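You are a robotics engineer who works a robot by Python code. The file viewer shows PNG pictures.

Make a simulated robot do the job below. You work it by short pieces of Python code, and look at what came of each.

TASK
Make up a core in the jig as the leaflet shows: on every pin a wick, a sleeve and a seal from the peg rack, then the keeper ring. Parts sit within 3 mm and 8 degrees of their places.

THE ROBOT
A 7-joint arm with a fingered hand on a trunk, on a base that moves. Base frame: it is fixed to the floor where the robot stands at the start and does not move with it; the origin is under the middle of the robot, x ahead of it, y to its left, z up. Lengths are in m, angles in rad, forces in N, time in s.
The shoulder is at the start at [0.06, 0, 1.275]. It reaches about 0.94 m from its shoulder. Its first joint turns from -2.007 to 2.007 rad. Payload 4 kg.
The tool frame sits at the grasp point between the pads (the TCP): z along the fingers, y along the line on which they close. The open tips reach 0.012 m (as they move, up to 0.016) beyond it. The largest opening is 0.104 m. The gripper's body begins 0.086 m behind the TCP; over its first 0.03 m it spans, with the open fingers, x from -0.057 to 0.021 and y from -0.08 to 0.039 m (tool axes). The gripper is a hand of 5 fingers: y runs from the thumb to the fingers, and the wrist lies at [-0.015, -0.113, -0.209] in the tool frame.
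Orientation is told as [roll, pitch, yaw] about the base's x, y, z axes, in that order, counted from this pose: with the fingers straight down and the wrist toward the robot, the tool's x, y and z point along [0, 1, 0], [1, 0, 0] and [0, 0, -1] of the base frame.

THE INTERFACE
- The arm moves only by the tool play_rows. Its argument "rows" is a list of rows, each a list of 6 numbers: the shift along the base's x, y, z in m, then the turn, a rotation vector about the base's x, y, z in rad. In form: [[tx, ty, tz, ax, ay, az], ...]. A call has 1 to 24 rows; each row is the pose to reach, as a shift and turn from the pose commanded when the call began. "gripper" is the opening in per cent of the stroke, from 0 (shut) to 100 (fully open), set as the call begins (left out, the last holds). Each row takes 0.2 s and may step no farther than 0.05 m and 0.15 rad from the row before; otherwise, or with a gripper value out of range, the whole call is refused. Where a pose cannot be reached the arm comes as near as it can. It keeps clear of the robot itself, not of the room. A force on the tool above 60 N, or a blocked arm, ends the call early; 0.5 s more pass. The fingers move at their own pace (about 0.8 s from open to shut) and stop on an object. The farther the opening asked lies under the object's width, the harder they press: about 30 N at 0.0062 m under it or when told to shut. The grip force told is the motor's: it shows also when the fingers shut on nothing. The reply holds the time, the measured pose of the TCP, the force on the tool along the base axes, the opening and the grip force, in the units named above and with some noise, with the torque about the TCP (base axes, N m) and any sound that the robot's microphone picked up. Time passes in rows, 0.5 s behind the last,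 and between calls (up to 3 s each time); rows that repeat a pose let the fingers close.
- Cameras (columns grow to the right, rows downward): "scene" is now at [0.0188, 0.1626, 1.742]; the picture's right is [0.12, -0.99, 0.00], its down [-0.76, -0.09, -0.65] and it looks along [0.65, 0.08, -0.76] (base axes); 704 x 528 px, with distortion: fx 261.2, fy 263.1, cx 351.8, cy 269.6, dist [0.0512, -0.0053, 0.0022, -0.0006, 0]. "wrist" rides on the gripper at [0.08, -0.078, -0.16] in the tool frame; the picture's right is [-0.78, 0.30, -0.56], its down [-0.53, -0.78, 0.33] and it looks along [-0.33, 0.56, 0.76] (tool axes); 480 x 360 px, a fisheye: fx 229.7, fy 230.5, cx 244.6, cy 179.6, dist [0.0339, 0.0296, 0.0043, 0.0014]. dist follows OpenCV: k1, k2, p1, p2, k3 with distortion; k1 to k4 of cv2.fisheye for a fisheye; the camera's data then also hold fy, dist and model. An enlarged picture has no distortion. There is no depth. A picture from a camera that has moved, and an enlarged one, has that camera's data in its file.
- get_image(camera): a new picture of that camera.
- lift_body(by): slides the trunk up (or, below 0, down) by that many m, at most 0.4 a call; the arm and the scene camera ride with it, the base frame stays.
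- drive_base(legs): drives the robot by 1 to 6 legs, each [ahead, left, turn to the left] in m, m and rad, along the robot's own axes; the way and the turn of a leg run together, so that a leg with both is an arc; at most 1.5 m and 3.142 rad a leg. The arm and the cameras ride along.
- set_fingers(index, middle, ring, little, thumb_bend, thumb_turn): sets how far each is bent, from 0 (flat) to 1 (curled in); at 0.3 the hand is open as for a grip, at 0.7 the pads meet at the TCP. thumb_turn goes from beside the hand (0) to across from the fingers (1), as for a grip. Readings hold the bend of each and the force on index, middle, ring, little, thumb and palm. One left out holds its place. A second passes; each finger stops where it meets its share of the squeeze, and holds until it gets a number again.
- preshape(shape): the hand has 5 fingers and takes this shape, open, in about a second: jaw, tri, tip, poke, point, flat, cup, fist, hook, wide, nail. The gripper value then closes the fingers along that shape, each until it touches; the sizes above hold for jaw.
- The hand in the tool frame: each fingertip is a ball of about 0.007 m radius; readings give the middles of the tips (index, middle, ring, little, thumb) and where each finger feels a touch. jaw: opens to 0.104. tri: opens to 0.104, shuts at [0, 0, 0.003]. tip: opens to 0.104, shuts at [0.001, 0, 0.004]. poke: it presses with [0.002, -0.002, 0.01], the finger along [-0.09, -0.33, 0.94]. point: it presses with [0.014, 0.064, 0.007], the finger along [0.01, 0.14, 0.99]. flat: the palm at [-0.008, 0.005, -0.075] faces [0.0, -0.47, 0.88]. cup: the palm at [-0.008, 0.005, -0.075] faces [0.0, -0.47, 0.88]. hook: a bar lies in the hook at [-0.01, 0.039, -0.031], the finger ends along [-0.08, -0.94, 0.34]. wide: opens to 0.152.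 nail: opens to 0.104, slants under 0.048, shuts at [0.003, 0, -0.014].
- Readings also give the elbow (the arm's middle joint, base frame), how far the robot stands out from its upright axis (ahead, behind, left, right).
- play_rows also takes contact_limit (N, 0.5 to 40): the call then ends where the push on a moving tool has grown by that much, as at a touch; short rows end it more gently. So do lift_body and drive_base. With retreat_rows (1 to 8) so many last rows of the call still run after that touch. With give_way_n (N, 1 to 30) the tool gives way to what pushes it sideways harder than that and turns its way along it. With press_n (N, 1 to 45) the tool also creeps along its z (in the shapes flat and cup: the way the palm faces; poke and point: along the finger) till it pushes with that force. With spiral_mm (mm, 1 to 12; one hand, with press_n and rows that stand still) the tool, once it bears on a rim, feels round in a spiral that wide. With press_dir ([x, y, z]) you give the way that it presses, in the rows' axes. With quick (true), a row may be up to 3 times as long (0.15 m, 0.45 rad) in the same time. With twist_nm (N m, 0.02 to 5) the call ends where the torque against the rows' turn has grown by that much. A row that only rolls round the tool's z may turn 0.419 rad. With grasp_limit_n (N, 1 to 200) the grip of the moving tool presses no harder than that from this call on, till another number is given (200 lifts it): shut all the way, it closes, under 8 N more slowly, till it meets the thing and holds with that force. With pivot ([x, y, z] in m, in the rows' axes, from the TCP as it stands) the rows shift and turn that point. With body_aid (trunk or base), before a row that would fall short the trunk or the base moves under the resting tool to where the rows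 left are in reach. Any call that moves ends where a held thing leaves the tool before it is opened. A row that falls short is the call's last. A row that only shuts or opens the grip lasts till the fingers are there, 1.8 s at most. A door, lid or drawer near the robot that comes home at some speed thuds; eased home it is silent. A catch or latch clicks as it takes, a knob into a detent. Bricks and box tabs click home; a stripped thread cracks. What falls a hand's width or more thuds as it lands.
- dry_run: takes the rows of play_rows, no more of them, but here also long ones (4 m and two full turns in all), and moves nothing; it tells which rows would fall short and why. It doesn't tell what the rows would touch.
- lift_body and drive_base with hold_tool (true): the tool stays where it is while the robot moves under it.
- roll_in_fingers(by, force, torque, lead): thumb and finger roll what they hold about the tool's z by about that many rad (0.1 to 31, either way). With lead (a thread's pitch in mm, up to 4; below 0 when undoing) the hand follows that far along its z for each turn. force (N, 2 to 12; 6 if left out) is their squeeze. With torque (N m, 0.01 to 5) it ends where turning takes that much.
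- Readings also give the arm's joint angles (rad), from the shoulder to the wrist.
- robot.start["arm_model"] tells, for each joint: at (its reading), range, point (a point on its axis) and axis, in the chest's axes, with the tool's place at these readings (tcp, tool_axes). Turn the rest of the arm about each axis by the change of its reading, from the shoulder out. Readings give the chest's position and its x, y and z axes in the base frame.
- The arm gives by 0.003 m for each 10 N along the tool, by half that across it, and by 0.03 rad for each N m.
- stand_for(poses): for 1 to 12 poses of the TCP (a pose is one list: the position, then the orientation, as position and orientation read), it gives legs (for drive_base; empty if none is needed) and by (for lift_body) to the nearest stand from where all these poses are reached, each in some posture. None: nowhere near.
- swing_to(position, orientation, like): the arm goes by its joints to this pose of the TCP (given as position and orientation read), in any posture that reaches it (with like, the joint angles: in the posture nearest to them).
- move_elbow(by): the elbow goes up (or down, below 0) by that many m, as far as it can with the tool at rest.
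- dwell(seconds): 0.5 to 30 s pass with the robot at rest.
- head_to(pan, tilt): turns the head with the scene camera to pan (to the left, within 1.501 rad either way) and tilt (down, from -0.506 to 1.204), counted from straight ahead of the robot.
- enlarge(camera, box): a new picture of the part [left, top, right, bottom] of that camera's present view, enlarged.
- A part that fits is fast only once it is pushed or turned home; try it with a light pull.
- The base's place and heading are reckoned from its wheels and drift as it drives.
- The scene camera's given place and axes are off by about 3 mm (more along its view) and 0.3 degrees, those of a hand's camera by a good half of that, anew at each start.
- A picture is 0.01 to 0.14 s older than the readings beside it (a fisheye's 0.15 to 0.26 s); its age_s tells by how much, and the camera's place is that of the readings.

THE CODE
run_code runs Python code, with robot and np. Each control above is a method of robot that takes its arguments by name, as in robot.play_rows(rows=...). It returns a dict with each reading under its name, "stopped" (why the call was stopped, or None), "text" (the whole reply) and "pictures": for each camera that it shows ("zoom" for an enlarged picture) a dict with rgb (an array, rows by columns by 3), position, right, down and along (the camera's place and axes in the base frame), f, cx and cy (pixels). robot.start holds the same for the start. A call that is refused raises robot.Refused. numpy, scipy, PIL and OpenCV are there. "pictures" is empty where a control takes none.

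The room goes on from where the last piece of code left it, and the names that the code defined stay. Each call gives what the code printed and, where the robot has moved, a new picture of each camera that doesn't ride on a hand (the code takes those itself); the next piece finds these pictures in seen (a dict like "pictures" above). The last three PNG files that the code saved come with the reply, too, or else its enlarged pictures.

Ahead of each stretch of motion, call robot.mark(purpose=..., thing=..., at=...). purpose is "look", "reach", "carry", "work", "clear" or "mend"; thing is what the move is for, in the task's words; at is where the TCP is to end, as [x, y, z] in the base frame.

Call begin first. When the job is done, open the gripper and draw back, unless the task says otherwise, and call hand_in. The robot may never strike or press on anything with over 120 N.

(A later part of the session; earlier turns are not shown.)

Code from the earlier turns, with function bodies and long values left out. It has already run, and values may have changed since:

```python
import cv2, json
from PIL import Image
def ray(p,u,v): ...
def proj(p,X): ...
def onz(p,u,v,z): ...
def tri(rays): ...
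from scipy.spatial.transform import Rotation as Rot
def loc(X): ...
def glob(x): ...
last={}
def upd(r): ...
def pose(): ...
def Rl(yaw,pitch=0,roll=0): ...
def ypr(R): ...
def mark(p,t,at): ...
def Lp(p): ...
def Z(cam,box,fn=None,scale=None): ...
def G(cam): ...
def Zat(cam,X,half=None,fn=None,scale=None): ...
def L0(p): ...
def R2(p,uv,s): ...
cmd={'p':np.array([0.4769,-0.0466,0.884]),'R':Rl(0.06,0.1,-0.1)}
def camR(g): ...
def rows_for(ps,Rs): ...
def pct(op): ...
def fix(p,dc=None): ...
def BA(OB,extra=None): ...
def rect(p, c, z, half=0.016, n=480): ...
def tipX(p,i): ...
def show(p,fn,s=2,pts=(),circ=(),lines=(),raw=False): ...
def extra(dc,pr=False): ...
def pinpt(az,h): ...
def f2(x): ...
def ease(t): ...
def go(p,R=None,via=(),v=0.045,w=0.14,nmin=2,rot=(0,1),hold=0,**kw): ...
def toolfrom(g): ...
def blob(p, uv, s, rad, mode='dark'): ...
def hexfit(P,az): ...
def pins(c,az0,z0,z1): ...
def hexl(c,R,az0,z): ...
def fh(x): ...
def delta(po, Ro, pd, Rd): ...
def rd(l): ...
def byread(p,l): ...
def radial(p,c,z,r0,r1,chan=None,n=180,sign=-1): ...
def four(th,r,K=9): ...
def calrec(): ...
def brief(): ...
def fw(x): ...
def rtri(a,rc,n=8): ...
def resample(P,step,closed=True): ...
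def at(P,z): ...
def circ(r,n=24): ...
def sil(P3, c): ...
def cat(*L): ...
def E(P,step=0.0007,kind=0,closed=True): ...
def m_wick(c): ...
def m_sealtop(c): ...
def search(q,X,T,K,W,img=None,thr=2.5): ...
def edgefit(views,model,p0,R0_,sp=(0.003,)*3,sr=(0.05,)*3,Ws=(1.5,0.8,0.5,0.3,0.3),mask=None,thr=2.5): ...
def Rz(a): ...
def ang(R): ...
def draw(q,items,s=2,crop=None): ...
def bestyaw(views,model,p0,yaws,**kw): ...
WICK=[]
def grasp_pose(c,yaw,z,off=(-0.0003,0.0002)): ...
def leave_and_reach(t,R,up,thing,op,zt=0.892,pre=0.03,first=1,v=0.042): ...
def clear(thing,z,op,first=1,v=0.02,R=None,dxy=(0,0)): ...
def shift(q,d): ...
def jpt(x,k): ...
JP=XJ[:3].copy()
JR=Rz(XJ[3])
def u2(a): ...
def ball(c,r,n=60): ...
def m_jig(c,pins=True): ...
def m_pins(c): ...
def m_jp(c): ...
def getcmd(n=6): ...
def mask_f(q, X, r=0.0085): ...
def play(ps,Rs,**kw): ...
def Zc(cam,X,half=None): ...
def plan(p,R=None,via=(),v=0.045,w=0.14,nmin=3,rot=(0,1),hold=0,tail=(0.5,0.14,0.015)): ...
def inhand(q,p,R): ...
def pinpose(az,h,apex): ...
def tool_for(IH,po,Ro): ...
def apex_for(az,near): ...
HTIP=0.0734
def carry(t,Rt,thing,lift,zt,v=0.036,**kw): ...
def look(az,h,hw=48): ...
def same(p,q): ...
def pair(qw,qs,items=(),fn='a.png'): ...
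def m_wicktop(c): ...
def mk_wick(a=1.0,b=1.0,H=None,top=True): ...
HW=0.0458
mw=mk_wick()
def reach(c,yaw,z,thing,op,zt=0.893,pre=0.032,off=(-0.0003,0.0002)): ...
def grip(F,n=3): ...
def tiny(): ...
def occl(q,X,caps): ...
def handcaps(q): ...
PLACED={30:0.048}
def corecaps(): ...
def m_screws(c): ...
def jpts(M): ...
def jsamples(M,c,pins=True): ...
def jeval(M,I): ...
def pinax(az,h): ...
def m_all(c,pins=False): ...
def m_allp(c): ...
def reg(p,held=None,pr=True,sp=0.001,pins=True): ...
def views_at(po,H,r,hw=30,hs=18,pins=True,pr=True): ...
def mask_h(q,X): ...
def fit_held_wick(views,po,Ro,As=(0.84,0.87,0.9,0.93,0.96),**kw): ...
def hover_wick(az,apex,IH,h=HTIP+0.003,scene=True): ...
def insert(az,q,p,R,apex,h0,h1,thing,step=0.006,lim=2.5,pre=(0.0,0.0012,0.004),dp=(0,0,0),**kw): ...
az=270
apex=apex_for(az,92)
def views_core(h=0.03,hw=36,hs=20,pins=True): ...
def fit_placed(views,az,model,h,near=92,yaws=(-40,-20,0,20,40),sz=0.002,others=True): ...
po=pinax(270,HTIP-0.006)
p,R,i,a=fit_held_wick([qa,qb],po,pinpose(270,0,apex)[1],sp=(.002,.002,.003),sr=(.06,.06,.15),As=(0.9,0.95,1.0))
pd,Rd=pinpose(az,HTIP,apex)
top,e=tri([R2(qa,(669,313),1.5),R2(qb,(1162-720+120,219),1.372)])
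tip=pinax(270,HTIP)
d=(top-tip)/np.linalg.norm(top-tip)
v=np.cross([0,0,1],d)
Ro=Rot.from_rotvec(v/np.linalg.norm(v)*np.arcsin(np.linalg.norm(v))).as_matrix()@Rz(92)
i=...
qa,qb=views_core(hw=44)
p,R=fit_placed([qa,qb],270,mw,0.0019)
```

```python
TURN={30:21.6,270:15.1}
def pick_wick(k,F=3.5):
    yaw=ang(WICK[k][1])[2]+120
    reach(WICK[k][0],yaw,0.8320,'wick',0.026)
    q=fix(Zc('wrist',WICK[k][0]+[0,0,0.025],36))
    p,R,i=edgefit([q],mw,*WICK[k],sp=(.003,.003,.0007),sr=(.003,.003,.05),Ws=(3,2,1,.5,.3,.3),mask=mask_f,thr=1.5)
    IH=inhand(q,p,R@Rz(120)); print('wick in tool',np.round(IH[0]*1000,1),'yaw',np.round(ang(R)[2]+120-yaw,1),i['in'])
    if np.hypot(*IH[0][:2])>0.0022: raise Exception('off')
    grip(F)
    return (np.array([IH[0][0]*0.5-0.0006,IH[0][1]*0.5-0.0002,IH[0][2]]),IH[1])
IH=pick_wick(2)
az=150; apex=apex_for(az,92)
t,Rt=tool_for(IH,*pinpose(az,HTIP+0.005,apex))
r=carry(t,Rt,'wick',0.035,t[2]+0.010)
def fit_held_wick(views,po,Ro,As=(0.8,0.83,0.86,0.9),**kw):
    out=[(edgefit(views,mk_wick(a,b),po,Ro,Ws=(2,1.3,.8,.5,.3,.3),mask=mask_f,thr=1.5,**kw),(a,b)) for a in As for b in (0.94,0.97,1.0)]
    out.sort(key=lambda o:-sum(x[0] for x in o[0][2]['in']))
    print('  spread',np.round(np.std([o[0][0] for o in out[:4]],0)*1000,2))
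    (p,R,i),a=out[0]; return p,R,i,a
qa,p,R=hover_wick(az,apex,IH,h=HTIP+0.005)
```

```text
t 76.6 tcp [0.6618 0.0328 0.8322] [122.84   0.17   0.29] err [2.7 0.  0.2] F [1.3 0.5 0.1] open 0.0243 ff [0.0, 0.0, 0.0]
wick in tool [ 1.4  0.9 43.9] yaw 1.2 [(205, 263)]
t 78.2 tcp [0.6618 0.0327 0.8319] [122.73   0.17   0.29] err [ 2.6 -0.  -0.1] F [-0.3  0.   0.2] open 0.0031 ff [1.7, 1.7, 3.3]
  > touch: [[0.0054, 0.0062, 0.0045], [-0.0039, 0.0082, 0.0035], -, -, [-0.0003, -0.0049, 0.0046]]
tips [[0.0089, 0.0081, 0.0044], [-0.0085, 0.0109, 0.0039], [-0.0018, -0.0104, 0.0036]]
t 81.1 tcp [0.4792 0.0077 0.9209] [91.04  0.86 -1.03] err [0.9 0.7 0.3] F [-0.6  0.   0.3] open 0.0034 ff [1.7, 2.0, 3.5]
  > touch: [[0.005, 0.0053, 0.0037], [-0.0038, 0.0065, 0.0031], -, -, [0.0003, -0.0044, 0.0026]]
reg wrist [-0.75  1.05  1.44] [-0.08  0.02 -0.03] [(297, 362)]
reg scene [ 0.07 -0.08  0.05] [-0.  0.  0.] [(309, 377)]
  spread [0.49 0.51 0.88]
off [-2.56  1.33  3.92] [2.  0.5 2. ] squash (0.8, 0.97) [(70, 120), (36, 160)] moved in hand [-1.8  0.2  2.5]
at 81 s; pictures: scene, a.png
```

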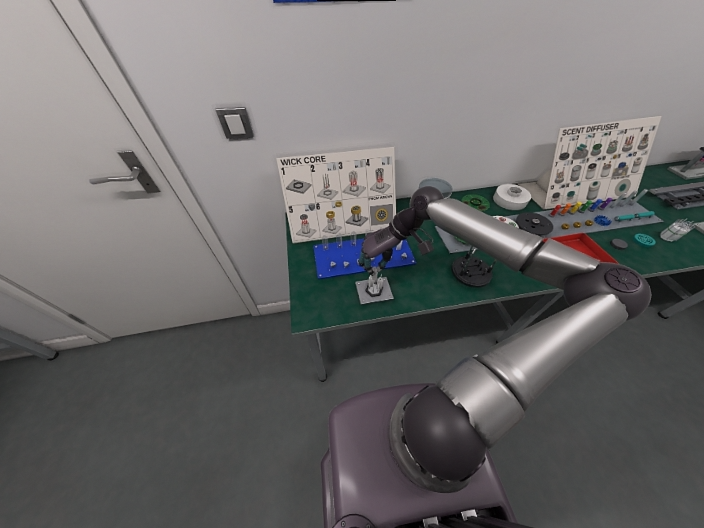

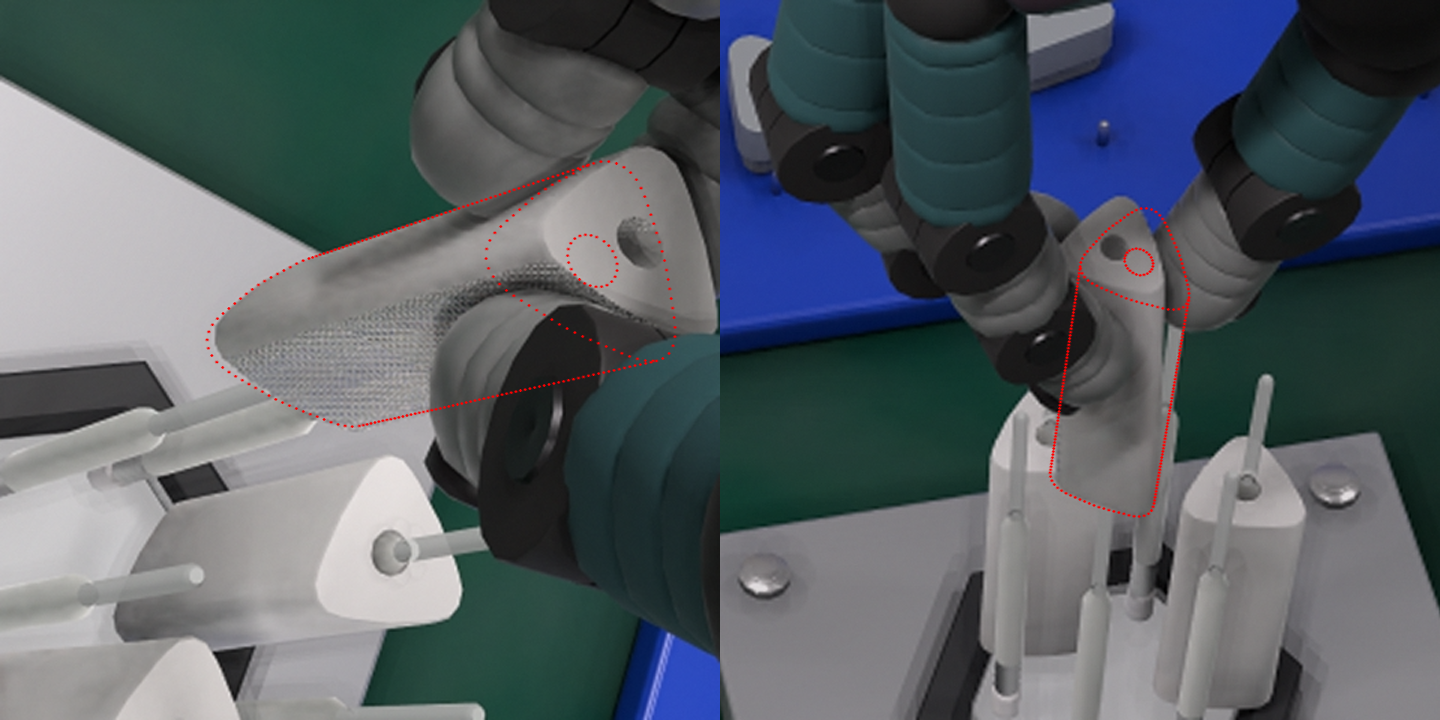

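```python
def score(i): return sum(x[0] for x in i['in'])
def tilt(R,ax,ay): return Rot.from_rotvec(np.radians([ax,ay,0])).as_matrix()@R
def fit_held_wick(views,po,Ro,As=(0.76,0.8,0.84,0.88),sp=(.003,.003,.002),sr=(.06,.06,.04),grid=(-4,0,4)):
    m0=mk_wick(0.82,0.97); out=[]
    for ax in grid:
        for ay in grid:
            R=tilt(Ro,ax,ay); mid=po+Ro@[0,0,HW*0.6]
            out.append(edgefit(views,m0,mid-R@[0,0,HW*0.6],R,sp=sp,sr=sr,Ws=(2.5,1.5,.8,.4),mask=mask_f,thr=1.5))
    p,R,i=max(out,key=lambda o:score(o[2]))
    out=[(edgefit(views,mk_wick(a,b),p,R,sp=sp,sr=sr,Ws=(1,.6,.3,.3),mask=mask_f,thr=1.5),(a,b)) for a in As for b in (0.93,0.965,1.0)]
    out.sort(key=lambda o:-score(o[0][2]))
    print('  spread',np.round(np.std([o[0][0] for o in out[:4]],0)*1000,2))
    (p,R,i),a=out[0]; return p,R,i,a
def hover_wick(az,apex,IH,h=HTIP+0.005,scene=True):
    po=cmd['p']+cmd['R']@IH[0]; qa,qb=views_at(po,HW,0.011,hw=32)
    po,Ro=qa['tcp']+qa['R']@IH[0],qa['R']@IH[1]
    p,R,i,a=fit_held_wick([qa,qb] if scene else [qa],po,Ro)
    pd,Rd=pinpose(az,h,apex); print('off',np.round((p-pd)*1000,2),np.round(ang(R@Rd.T),1),'squash',a,i['in'],'in tool',np.round(inhand(qa,p,R)[0]*1000,1),np.round(inhand(qa,p+R@[0,0,HW],R)[0]*1000,1))
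    pair(qa,qb,[(mk_wick(*a),p,R)]); return qa,p,R
import time; t0=time.time()
qa,p,R=hover_wick(az,apex,IH); print(time.time()-t0)
```

```text
reg wrist [-0.75  1.05  1.44] [-0.08  0.02 -0.03] [(297, 362)]
reg scene [ 0.07 -0.08  0.04] [-0.  0.  0.] [(311, 377)]
  spread [0.12 0.05 0.11]
off [-3.19  0.96  5.78] [ 1.8  0.6 -0.2] squash (0.8, 0.93) [(85, 126), (46, 171)] in tool [ 2.5  0.  39.5] [ 2.2 -1.5 -6.3]
14.569182872772217
at 81 s; pictures: a.png
```

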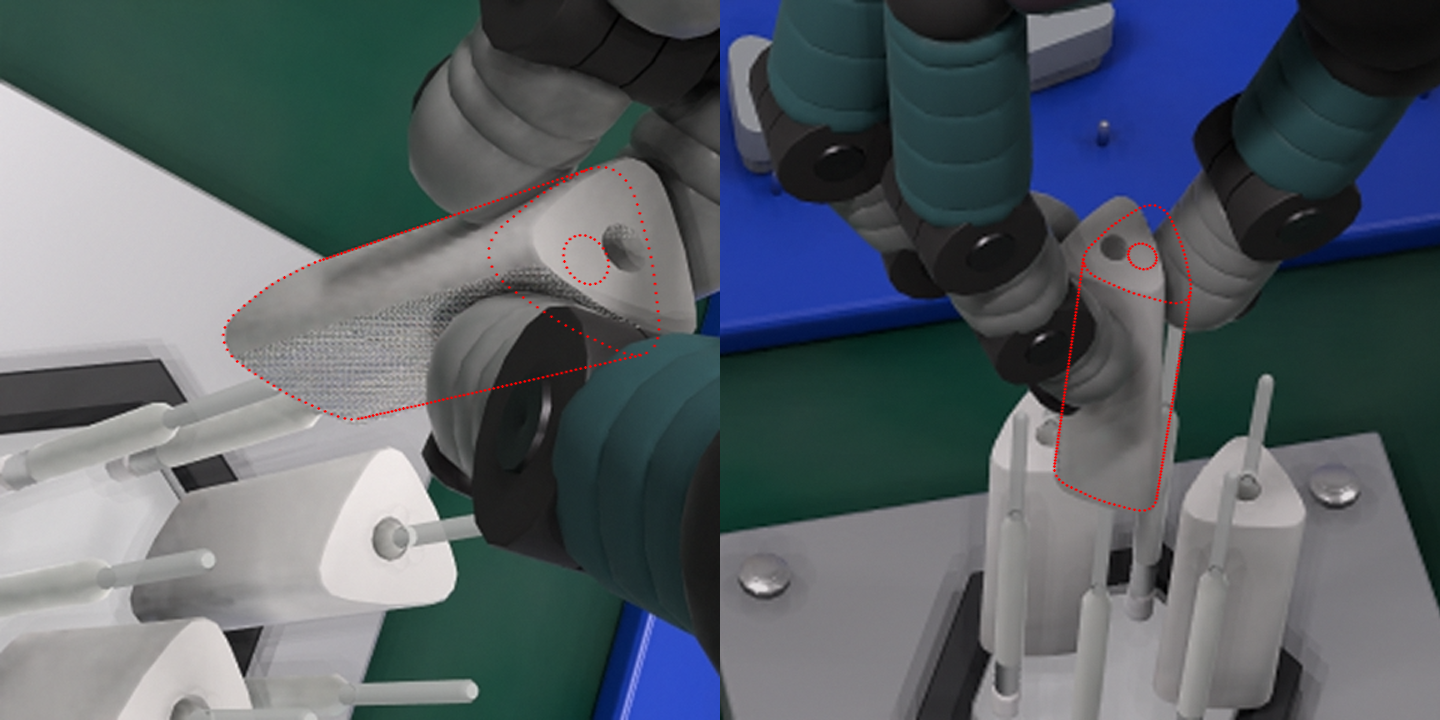

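```python
def find_hole(q,X,r=0.0019,rad=0.006):
    uv=proj(q,X)[0]; mm=q['f']/np.linalg.norm(X-q['position']); g=q['rgb'].astype(np.float32).mean(2)
    rp=r*mm; n=int(rp*2.2); yy,xx=np.mgrid[-n:n+1,-n:n+1]; d=np.hypot(xx,yy)
    kin=(d<rp*0.8).astype(np.float32); kin/=kin.sum(); I=cv2.filter2D(g,-1,kin); th=np.arctan2(yy,xx); C=[]
    for a in range(6):
        k=((d>rp*1.3)&(d<rp*1.8)&(np.cos(th-a*np.pi/3)>0.8)).astype(np.float32); C.append(cv2.filter2D(g,-1,k/k.sum())-I)
    C=np.sort(np.array(C),0); S=C[0]+C[1]+C.mean(0)
    Y,X_=np.mgrid[:g.shape[0],:g.shape[1]]; S[np.hypot(X_-uv[0],Y-uv[1])>rad*mm]=-1e3
    v,u=np.unravel_index(S.argmax(),S.shape); return np.array([u,v],float),S.max()
def fit_held_wick(views,po,Ro,As=(0.76,0.8,0.84,0.88),sp=(.002,.002,.002),sr=(.04,.04,.04),grid=(-3,0,3)):
    T0=po+Ro@[0,0,HW]; H=[find_hole(q,T0) for q in views]; rs=[ray(q,*h[0]) for q,h in zip(views,H)]
    top,e=tri(rs) if len(views)>1 else (None,[1])
    if max(e)>0.0008 or abs(top[2]-T0[2])>0.004: print('  (hole from hand view only)'); top=onz(views[0],*H[0][0],T0[2])
    print('  top moved',np.round((top-T0)*1000,1),np.round(np.array(e)*1000,2),[round(float(h[1])) for h in H])
    m0=mk_wick(0.82,0.97); out=[]
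    for ax in grid:
        for ay in grid:
            d=top-po; v=np.cross(Ro[:,2],d/np.linalg.norm(d)); R=tilt(Rot.from_rotvec(v).as_matrix()@Ro,ax,ay)
            mt=lambda c,m0=m0:(lambda X,T,K:(X-[0,0,HW],T,K))(*m0(c+[0,0,HW]))
            p,R,i=edgefit(views,mt,top,R,sp=(.0003,)*3,sr=sr,Ws=(1.5,.8,.4),mask=mask_f,thr=1.5); out.append((p-R@[0,0,HW],R,i))
    p,R,i=max(out,key=lambda o:score(o[2]))
    out=[(edgefit(views,mk_wick(a,b),p,R,sp=(.0007,)*3,sr=(.02,.02,.05),Ws=(.8,.5,.3,.3),mask=mask_f,thr=1.5),(a,b)) for a in As for b in (0.93,0.965,1.0)]
    out.sort(key=lambda o:-score(o[0][2]))
    print('  spread',np.round(np.std([o[0][0] for o in out[:4]],0)*1000,2))
    (p,R,i),a=out[0]; return p,R,i,a
qa,p,R=hover_wick(az,apex,IH)
```

```text
reg wrist [-0.75  1.05  1.42] [-0.08  0.02 -0.03] [(295, 362)]
reg scene [ 0.07 -0.08  0.05] [-0.  0.  0.] [(312, 377)]
  top moved [1.3 1.5 2.7] [0.05 0.05] [106, 127]
  spread [0.42 0.22 0.39]
off [-2.33  1.55  4.06] [-1.2  3.8 -1.2] squash (0.84, 0.965) [(94, 121), (54, 156)] in tool [ 1.7  0.6 41.2] [-1.3  1.4 -4.5]
at 81 s; pictures: a.png
```

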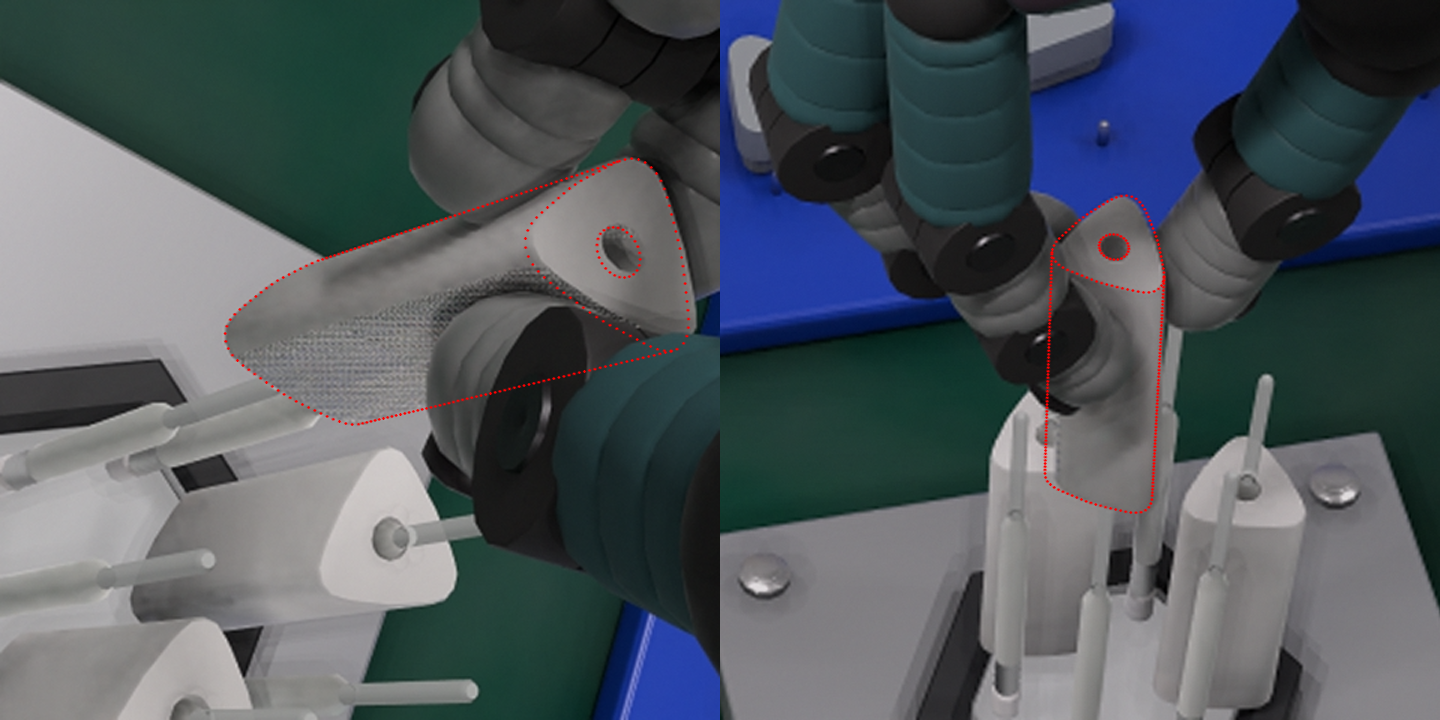

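```python
qa,qb=views_at(p,HW,0.011,hw=32,pr=False)
za=same(Zc('wrist',p+[0,0,0.02],20),qa); zb=same(Zc('scene',p+[0,0,0.018],10),qb)
print(za['f'],zb['f'])
ax_=lambda c:E(np.array([pinax(150,0.05),pinax(150,0.13)]),0.002,closed=False)
Image.fromarray(draw(za,[(ax_,np.zeros(3),np.eye(3))],2)).save('a.png')
im=draw(zb,[(ax_,np.zeros(3),np.eye(3))],3); Image.fromarray(im[330:1200,650:1500]).save('b.png')
```

```text
1790.6 4257.0
at 81 s; pictures: a.png, b.png
```

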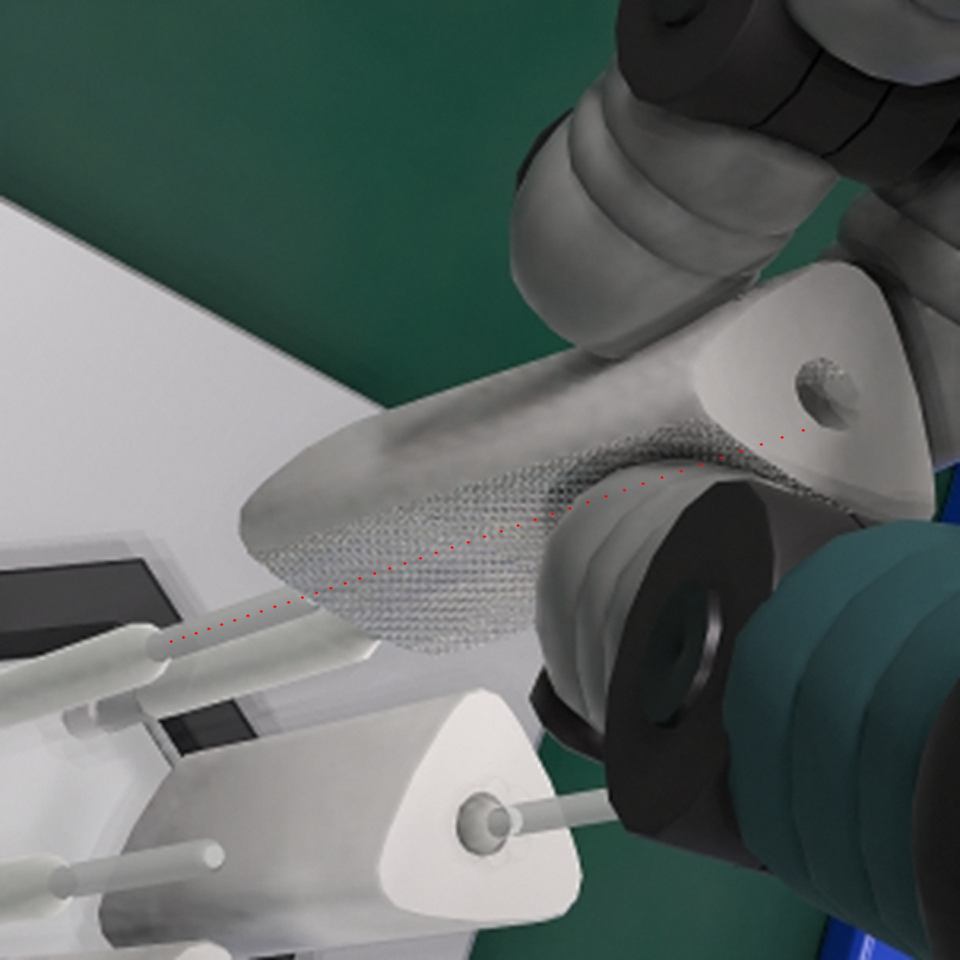

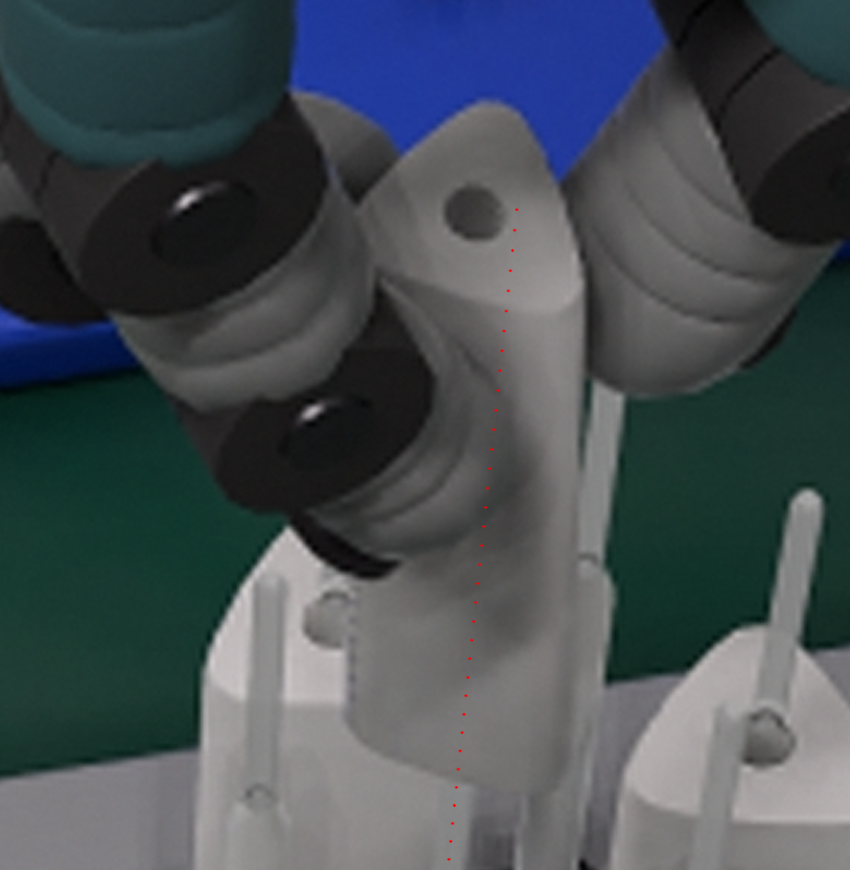

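```python
top=p+R@[0,0,HW]; pd,Rd=pinpose(az,HTIP+0.005,apex); b0=pd+np.array([-2.7,0.9,4.0])/1000
d=(top-b0)/np.linalg.norm(top-b0); R0f=Rot.from_rotvec(np.cross(R[:,2],d)).as_matrix()@R
for a in (0.74,0.77,0.80):
  for b in (0.95,1.0):
    p_,R_,i=edgefit([za,zb],mk_wick(a,b),b0,R0f,sp=(.001,)*3,sr=(.02,.02,.08),Ws=(.8,.5,.3,.3),mask=mask_f,thr=0.8)
    print(a,b,np.round((p_-pd)*1000,2),np.round(ang(R_@Rd.T),1),i['in'])
tiny()
```

```text
0.74 0.95 [-2.95  1.38  4.4 ] [-1.2  4.1  4.7] [(80, 120), (74, 163)]
0.74 1.0 [-2.79  1.36  4.84] [-1.4  4.4  5.6] [(96, 121), (34, 166)]
0.77 0.95 [-3.09  1.06  5.01] [-1.9  4.5  2.5] [(117, 125), (33, 164)]
0.77 1.0 [-2.85  1.02  5.04] [-2.   3.7  3.2] [(84, 124), (70, 171)]
0.8 0.95 [-2.81  1.22  4.54] [-1.9  4.4  0.5] [(108, 123), (17, 160)]
0.8 1.0 [-2.51  1.27  4.63] [-1.7  3.6  1.4] [(84, 124), (51, 168)]
at 81 s; pictures: a.png
```

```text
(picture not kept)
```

```python
p=pd+np.array([-2.85,1.1,4.7])/1000; R=Rot.from_euler('xyz',[-1.7,4.1,2.5],degrees=True).as_matrix()@Rd
def lineup(az,q,p,R,apex,h,thing,n=4,purpose='carry'):
    IHn=inhand(q,p,R); e=cmd['p']-q['tcp']; D=cmd['R']@q['R'].T
    t,Rt=tool_for(IHn,*pinpose(az,h,apex)); t=t+e; Rt=D@Rt; p0=cmd['p']
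    al=[(1,0.35),(1,0.8),(1,0.98),(1,1)][-n:]
    ps=[np.r_[p0[:2]+a*(t-p0)[:2],p0[2]+b*(t-p0)[2]] for a,b in al]
    mark(purpose,thing,t); play(ps,[Rt]*len(ps)); return IHn
def recheck(IHn,az,h,apex,H=HW,r=0.011,pins=True):
    po=cmd['p']+cmd['R']@IHn[0]; qw=reg(Zc('wrist',JP+[0,0,0.025],58),(po,po+[0,0,H],r),pins=pins); qw['tcp'],qw['R']=qw['tcp_true'],qw['R_true']
    p,R=qw['tcp']+qw['R']@IHn[0],qw['R']@IHn[1]; pd,Rd=pinpose(az,h,apex)
    print('off',np.round((p-pd)*1000,2),np.round(ang(R@Rd.T),1)); return qw,p,R
IHn=lineup(az,qa,p,R,apex,HTIP+0.002,'wick')
qw,p,R=recheck(IHn,az,HTIP+0.002,apex)
qa,p2,R2_=hover_wick(az,apex,IHn,h=HTIP+0.002)
```

```text
t 82.0 tcp [0.48   0.0054 0.9132] [88.41 -1.32 -5.27] err [1.6 0.8 0.3] F [-0.2 -0.1  0.5] open 0.0034 ff [1.8, 1.8, 3.5]
  > touch: [[0.0048, 0.0053, 0.0041], [-0.0042, 0.0075, 0.0028], -, -, [-0.0005, -0.0042, 0.0037]]
reg wrist [0.43 0.33 1.27] [-0.04  0.04 -0.  ] [(294, 339)]
off [ 1.21 -0.79 -0.17] [0. 0. 0.]
reg wrist [0.43 0.32 1.28] [-0.04  0.03 -0.01] [(296, 339)]
reg scene [ 0.06 -0.1   0.05] [-0.  0.  0.] [(303, 373)]
  top moved [ 0.2  0.  -0.9] [0.27 0.27] [90, 132]
  spread [0.42 0.19 0.14]
off [ 1.34 -0.62 -0.91] [ 0.3 -0.5 -1.2] squash (0.76, 1.0) [(58, 123), (86, 160)] in tool [ 2.1  0.3 41.4] [-0.6  1.5 -4.3]
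at 82 s; pictures: scene, a.png
```

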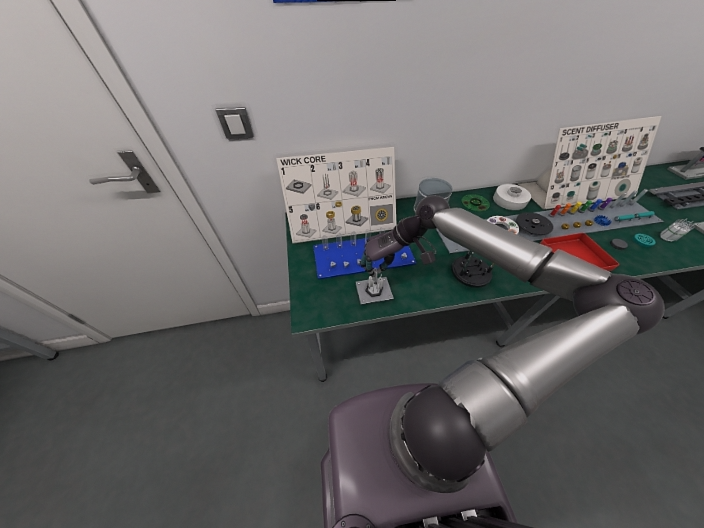

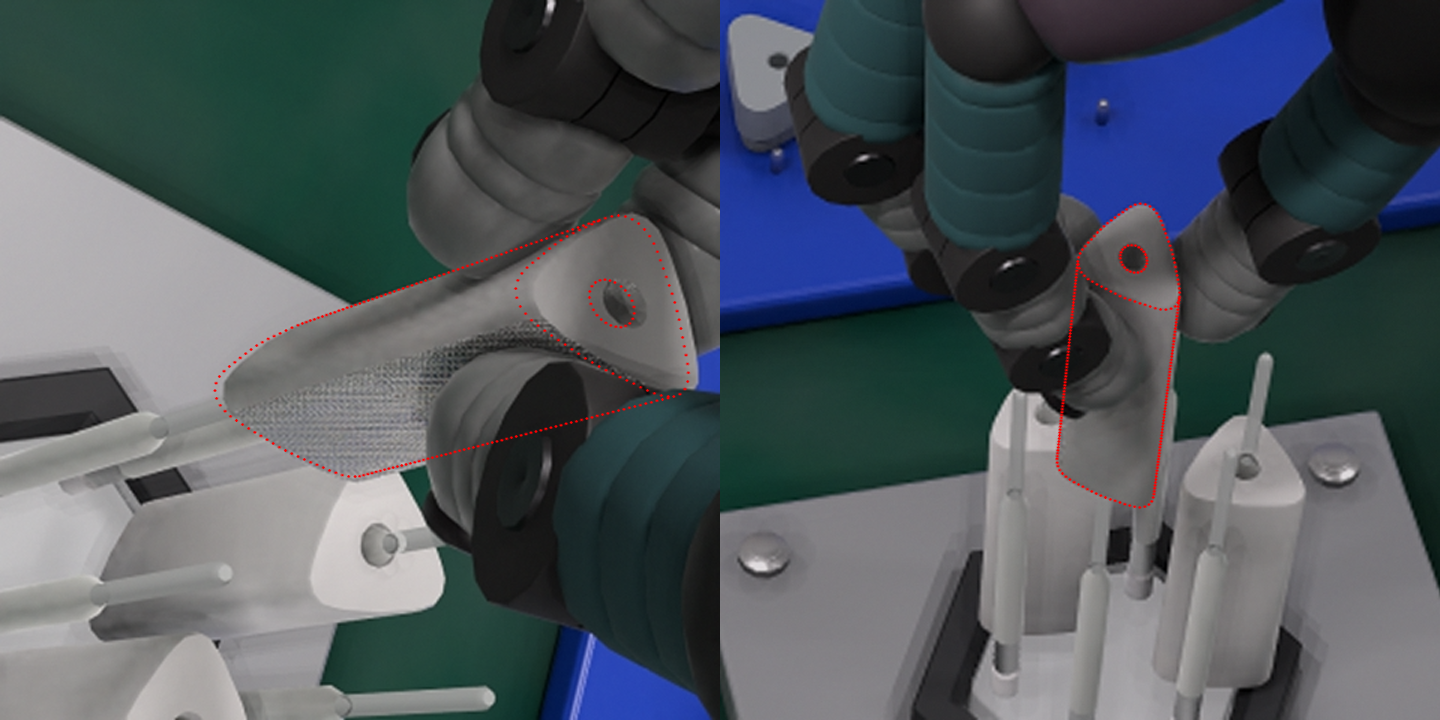

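```python
r,IHn=insert(az,qa,p2,R2_,apex,HTIP+0.001,0.0435,'wick',step=0.005,lim=2,pre=(0,0.001,0.003,0.006),dp=(0.0006,-0.0003,0))
qa,p,R=hover_wick(az,apex,IHn,h=0.0435)
```

```text
STOPPED stopped in row 9: the force on the tool changed by as much as was asked; the commanded pose now lies on the row's line, as far along as the tool got
t 84.7 tcp [0.4799 0.0059 0.8845] [89.5  -0.86 -4.58] err [ 0.7  1.3 -0.3] F [0.4 0.2 1.5] open 0.0039 ff [2.3, 2.1, 3.9]
  > touch: [[0.0055, 0.0051, 0.0036], [-0.0048, 0.007, 0.0027], -, -, [0.0, -0.0031, 0.0028]]
reg wrist [ 0.08  1.51 -0.58] [ 0.09  0.08 -0.14] [(230, 311)]
reg scene [ 0.13 -0.13  0.07] [-0.  0.  0.] [(255, 314)]
  top moved [0.8 0.2 1.1] [0.29 0.29] [93, 132]
  spread [0.12 0.04 0.13]
off [-0.09 -0.17  2.6 ] [-1.   1.8  1. ] squash (0.76, 1.0) [(92, 129), (101, 169)] in tool [ 2.8 -0.4 39.7] [-1.2  1.7 -5.9]
at 85 s; pictures: scene, a.png
```

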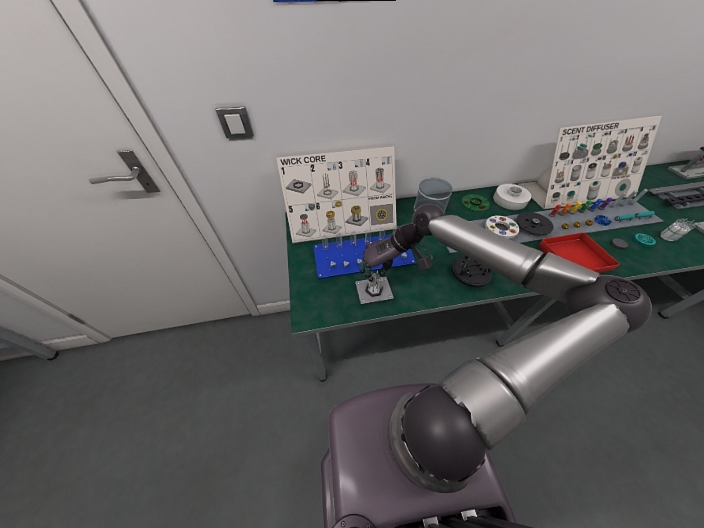

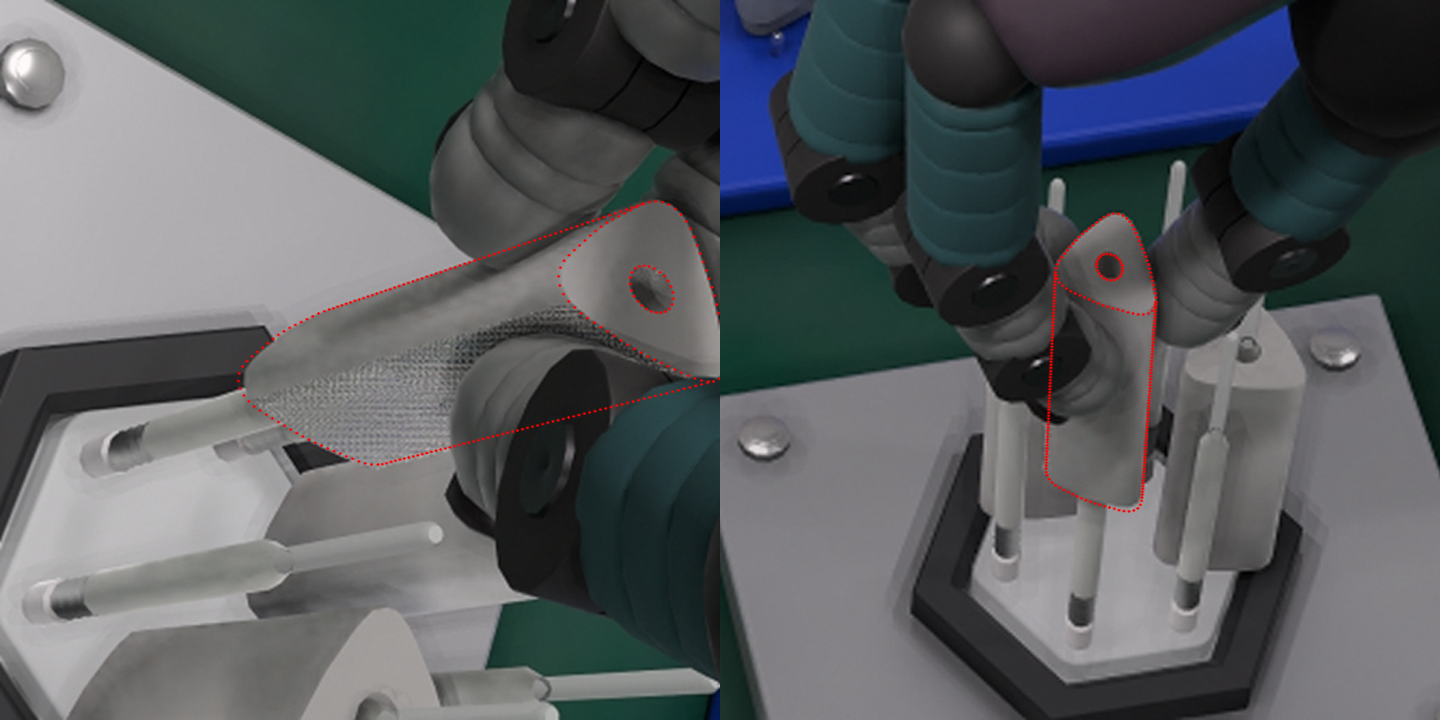

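```python
mark('clear','wick',cmd['p'])
r=play([cmd['p']]*2,[cmd['R']]*2,grasp_limit_n=1); print(last['fingertips'])
IHn=inhand(qa,p,R)
po=cmd['p']+cmd['R']@IHn[0]; qa,qb=views_at(po,HW,0.011,hw=32)
p,R,i,a=fit_held_wick([qa,qb],p,R,As=(0.82,0.88,0.94,1.0))
pd,Rd=pinpose(az,0.0435,apex); print('off',np.round((p-pd)*1000,2),np.round(ang(R@Rd.T),1),'squash',a,i['in']); pair(qa,qb,[(mk_wick(*a),p,R)])
```

```text
t 85.7 tcp [0.4796 0.0061 0.8847] [89.5  -0.86 -4.58] err [ 0.4  1.5 -0.1] F [-0.2 -0.   1.6] open 0.0029 ff [1.9, 1.5, 1.7]
  > touch: [[0.0033, 0.0058, 0.0051], [-0.0043, 0.0073, 0.0041], -, -, [0.0002, -0.0035, 0.0042]]
[[0.009, 0.0092, 0.0048], [-0.0091, 0.0112, 0.0045], [-0.0252, -0.006, -0.0597], [-0.037, -0.0077, -0.0656], [-0.0002, -0.0101, 0.0033]]
reg wrist [-0.11  1.47 -0.39] [ 0.07  0.07 -0.14] [(221, 305)]
reg scene [ 0.01 -0.14 -0.  ] [-0. -0.  0.] [(271, 326)]
  top moved [ 0.   0.  -0.4] [0.32 0.32] [91, 130]
  spread [0.21 0.06 0.45]
off [ 0.18 -0.12  3.08] [-1.1  1.1 -3.3] squash (0.82, 0.965) [(104, 150), (117, 188)]
at 86 s; pictures: scene, a.png
```

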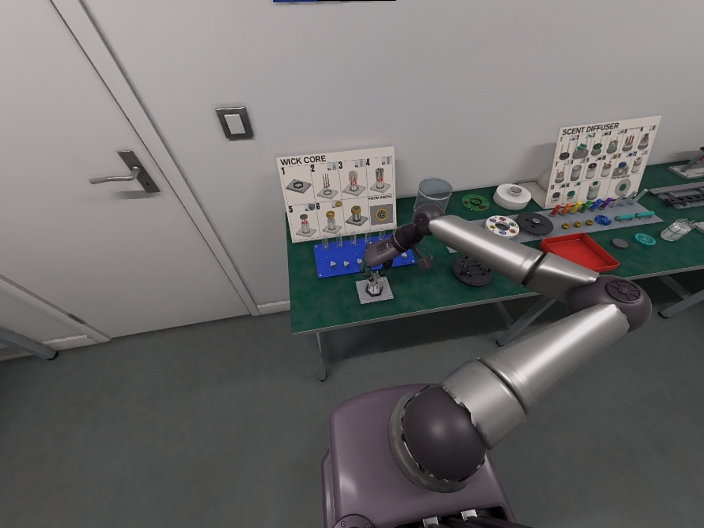

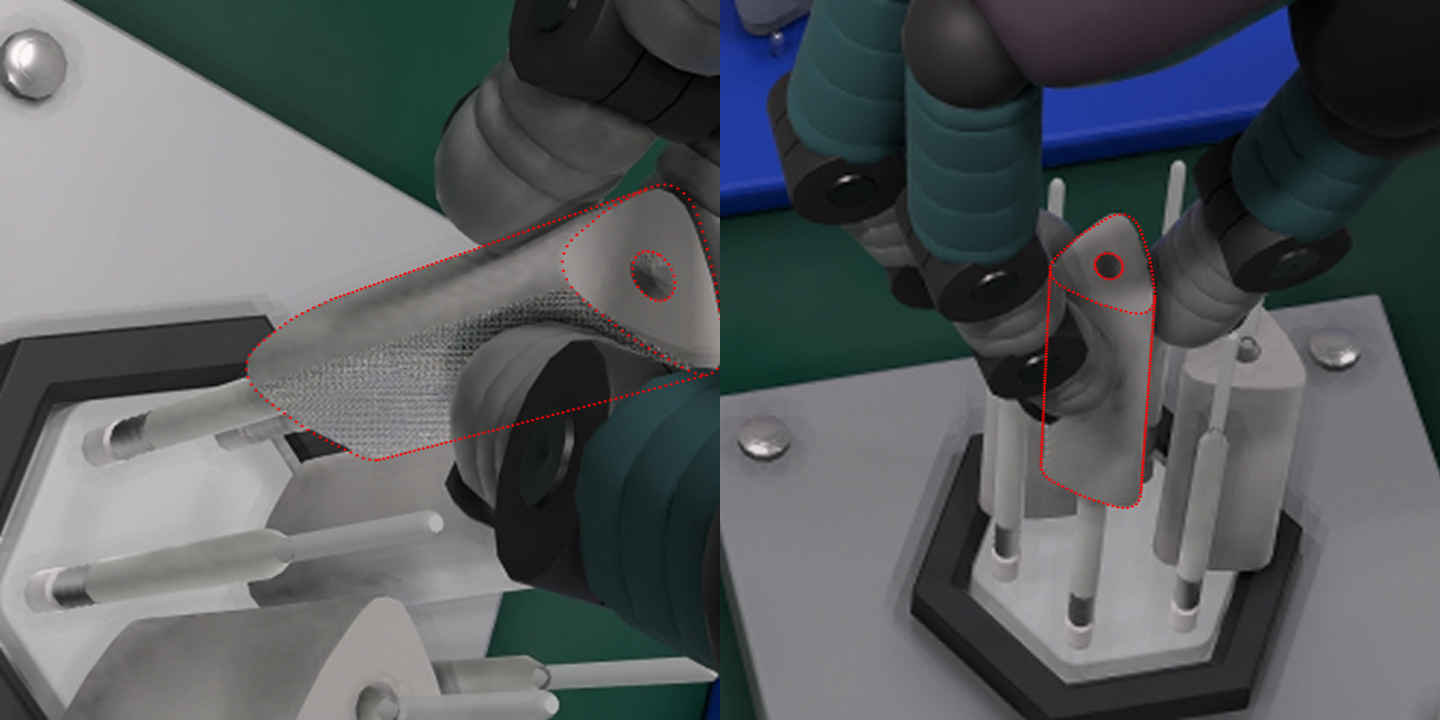

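```python
r=play([cmd['p']],[cmd['R']],gripper=pct(0.0075)); print(last['fingertips'][:2],last['fingertips'][4])
po=cmd['p']+cmd['R']@IHn[0]; qa,qb=views_at(po,HW,0.011,hw=32); pair(qa,qb,fn='b.png')
r=play([cmd['p']]*2,[cmd['R']]*2,gripper=pct(0.0125)); print(last['fingertips'][:2],last['fingertips'][4])
PLACED[150]=0.048
qa,qb=views_core(hw=44)
p,R=fit_placed([qa,qb],150,mw,0.0016); pair(qa,qb,[(mw,p,R)])
```

```text
t 86.4 tcp [0.4798 0.006  0.8841] [89.5  -0.86 -4.58] err [ 0.6  1.4 -0.7] F [-0.4  0.   1.2] open 0.0049 ff [0.2, 0.1, 0.1]
[[0.0092, 0.0116, 0.0047], [-0.009, 0.0128, 0.0029]] [-0.0008, -0.0121, 0.0038]
reg wrist [ 0.03  1.41 -0.55] [ 0.07  0.05 -0.13] [(205, 285)]
reg scene [ 0.01 -0.12  0.  ] [-0.  0.  0.] [(267, 327)]
t 87.7 tcp [0.4797 0.006  0.8843] [89.5  -0.86 -4.58] err [ 0.5  1.4 -0.5] F [-0.2 -0.1  0. ] open 0.0116 ff [0.0, 0.0, 0.0]
[[0.0097, 0.0131, 0.004], [-0.0089, 0.0141, 0.0045]] [-0.0005, -0.0154, 0.0037]
pin 150 off [ 0.33 -0.21  0.02] turn [-0.1  0.2 25.2] [(205, 275), (191, 253)]
at 88 s; pictures: scene, b.png, a.png
```

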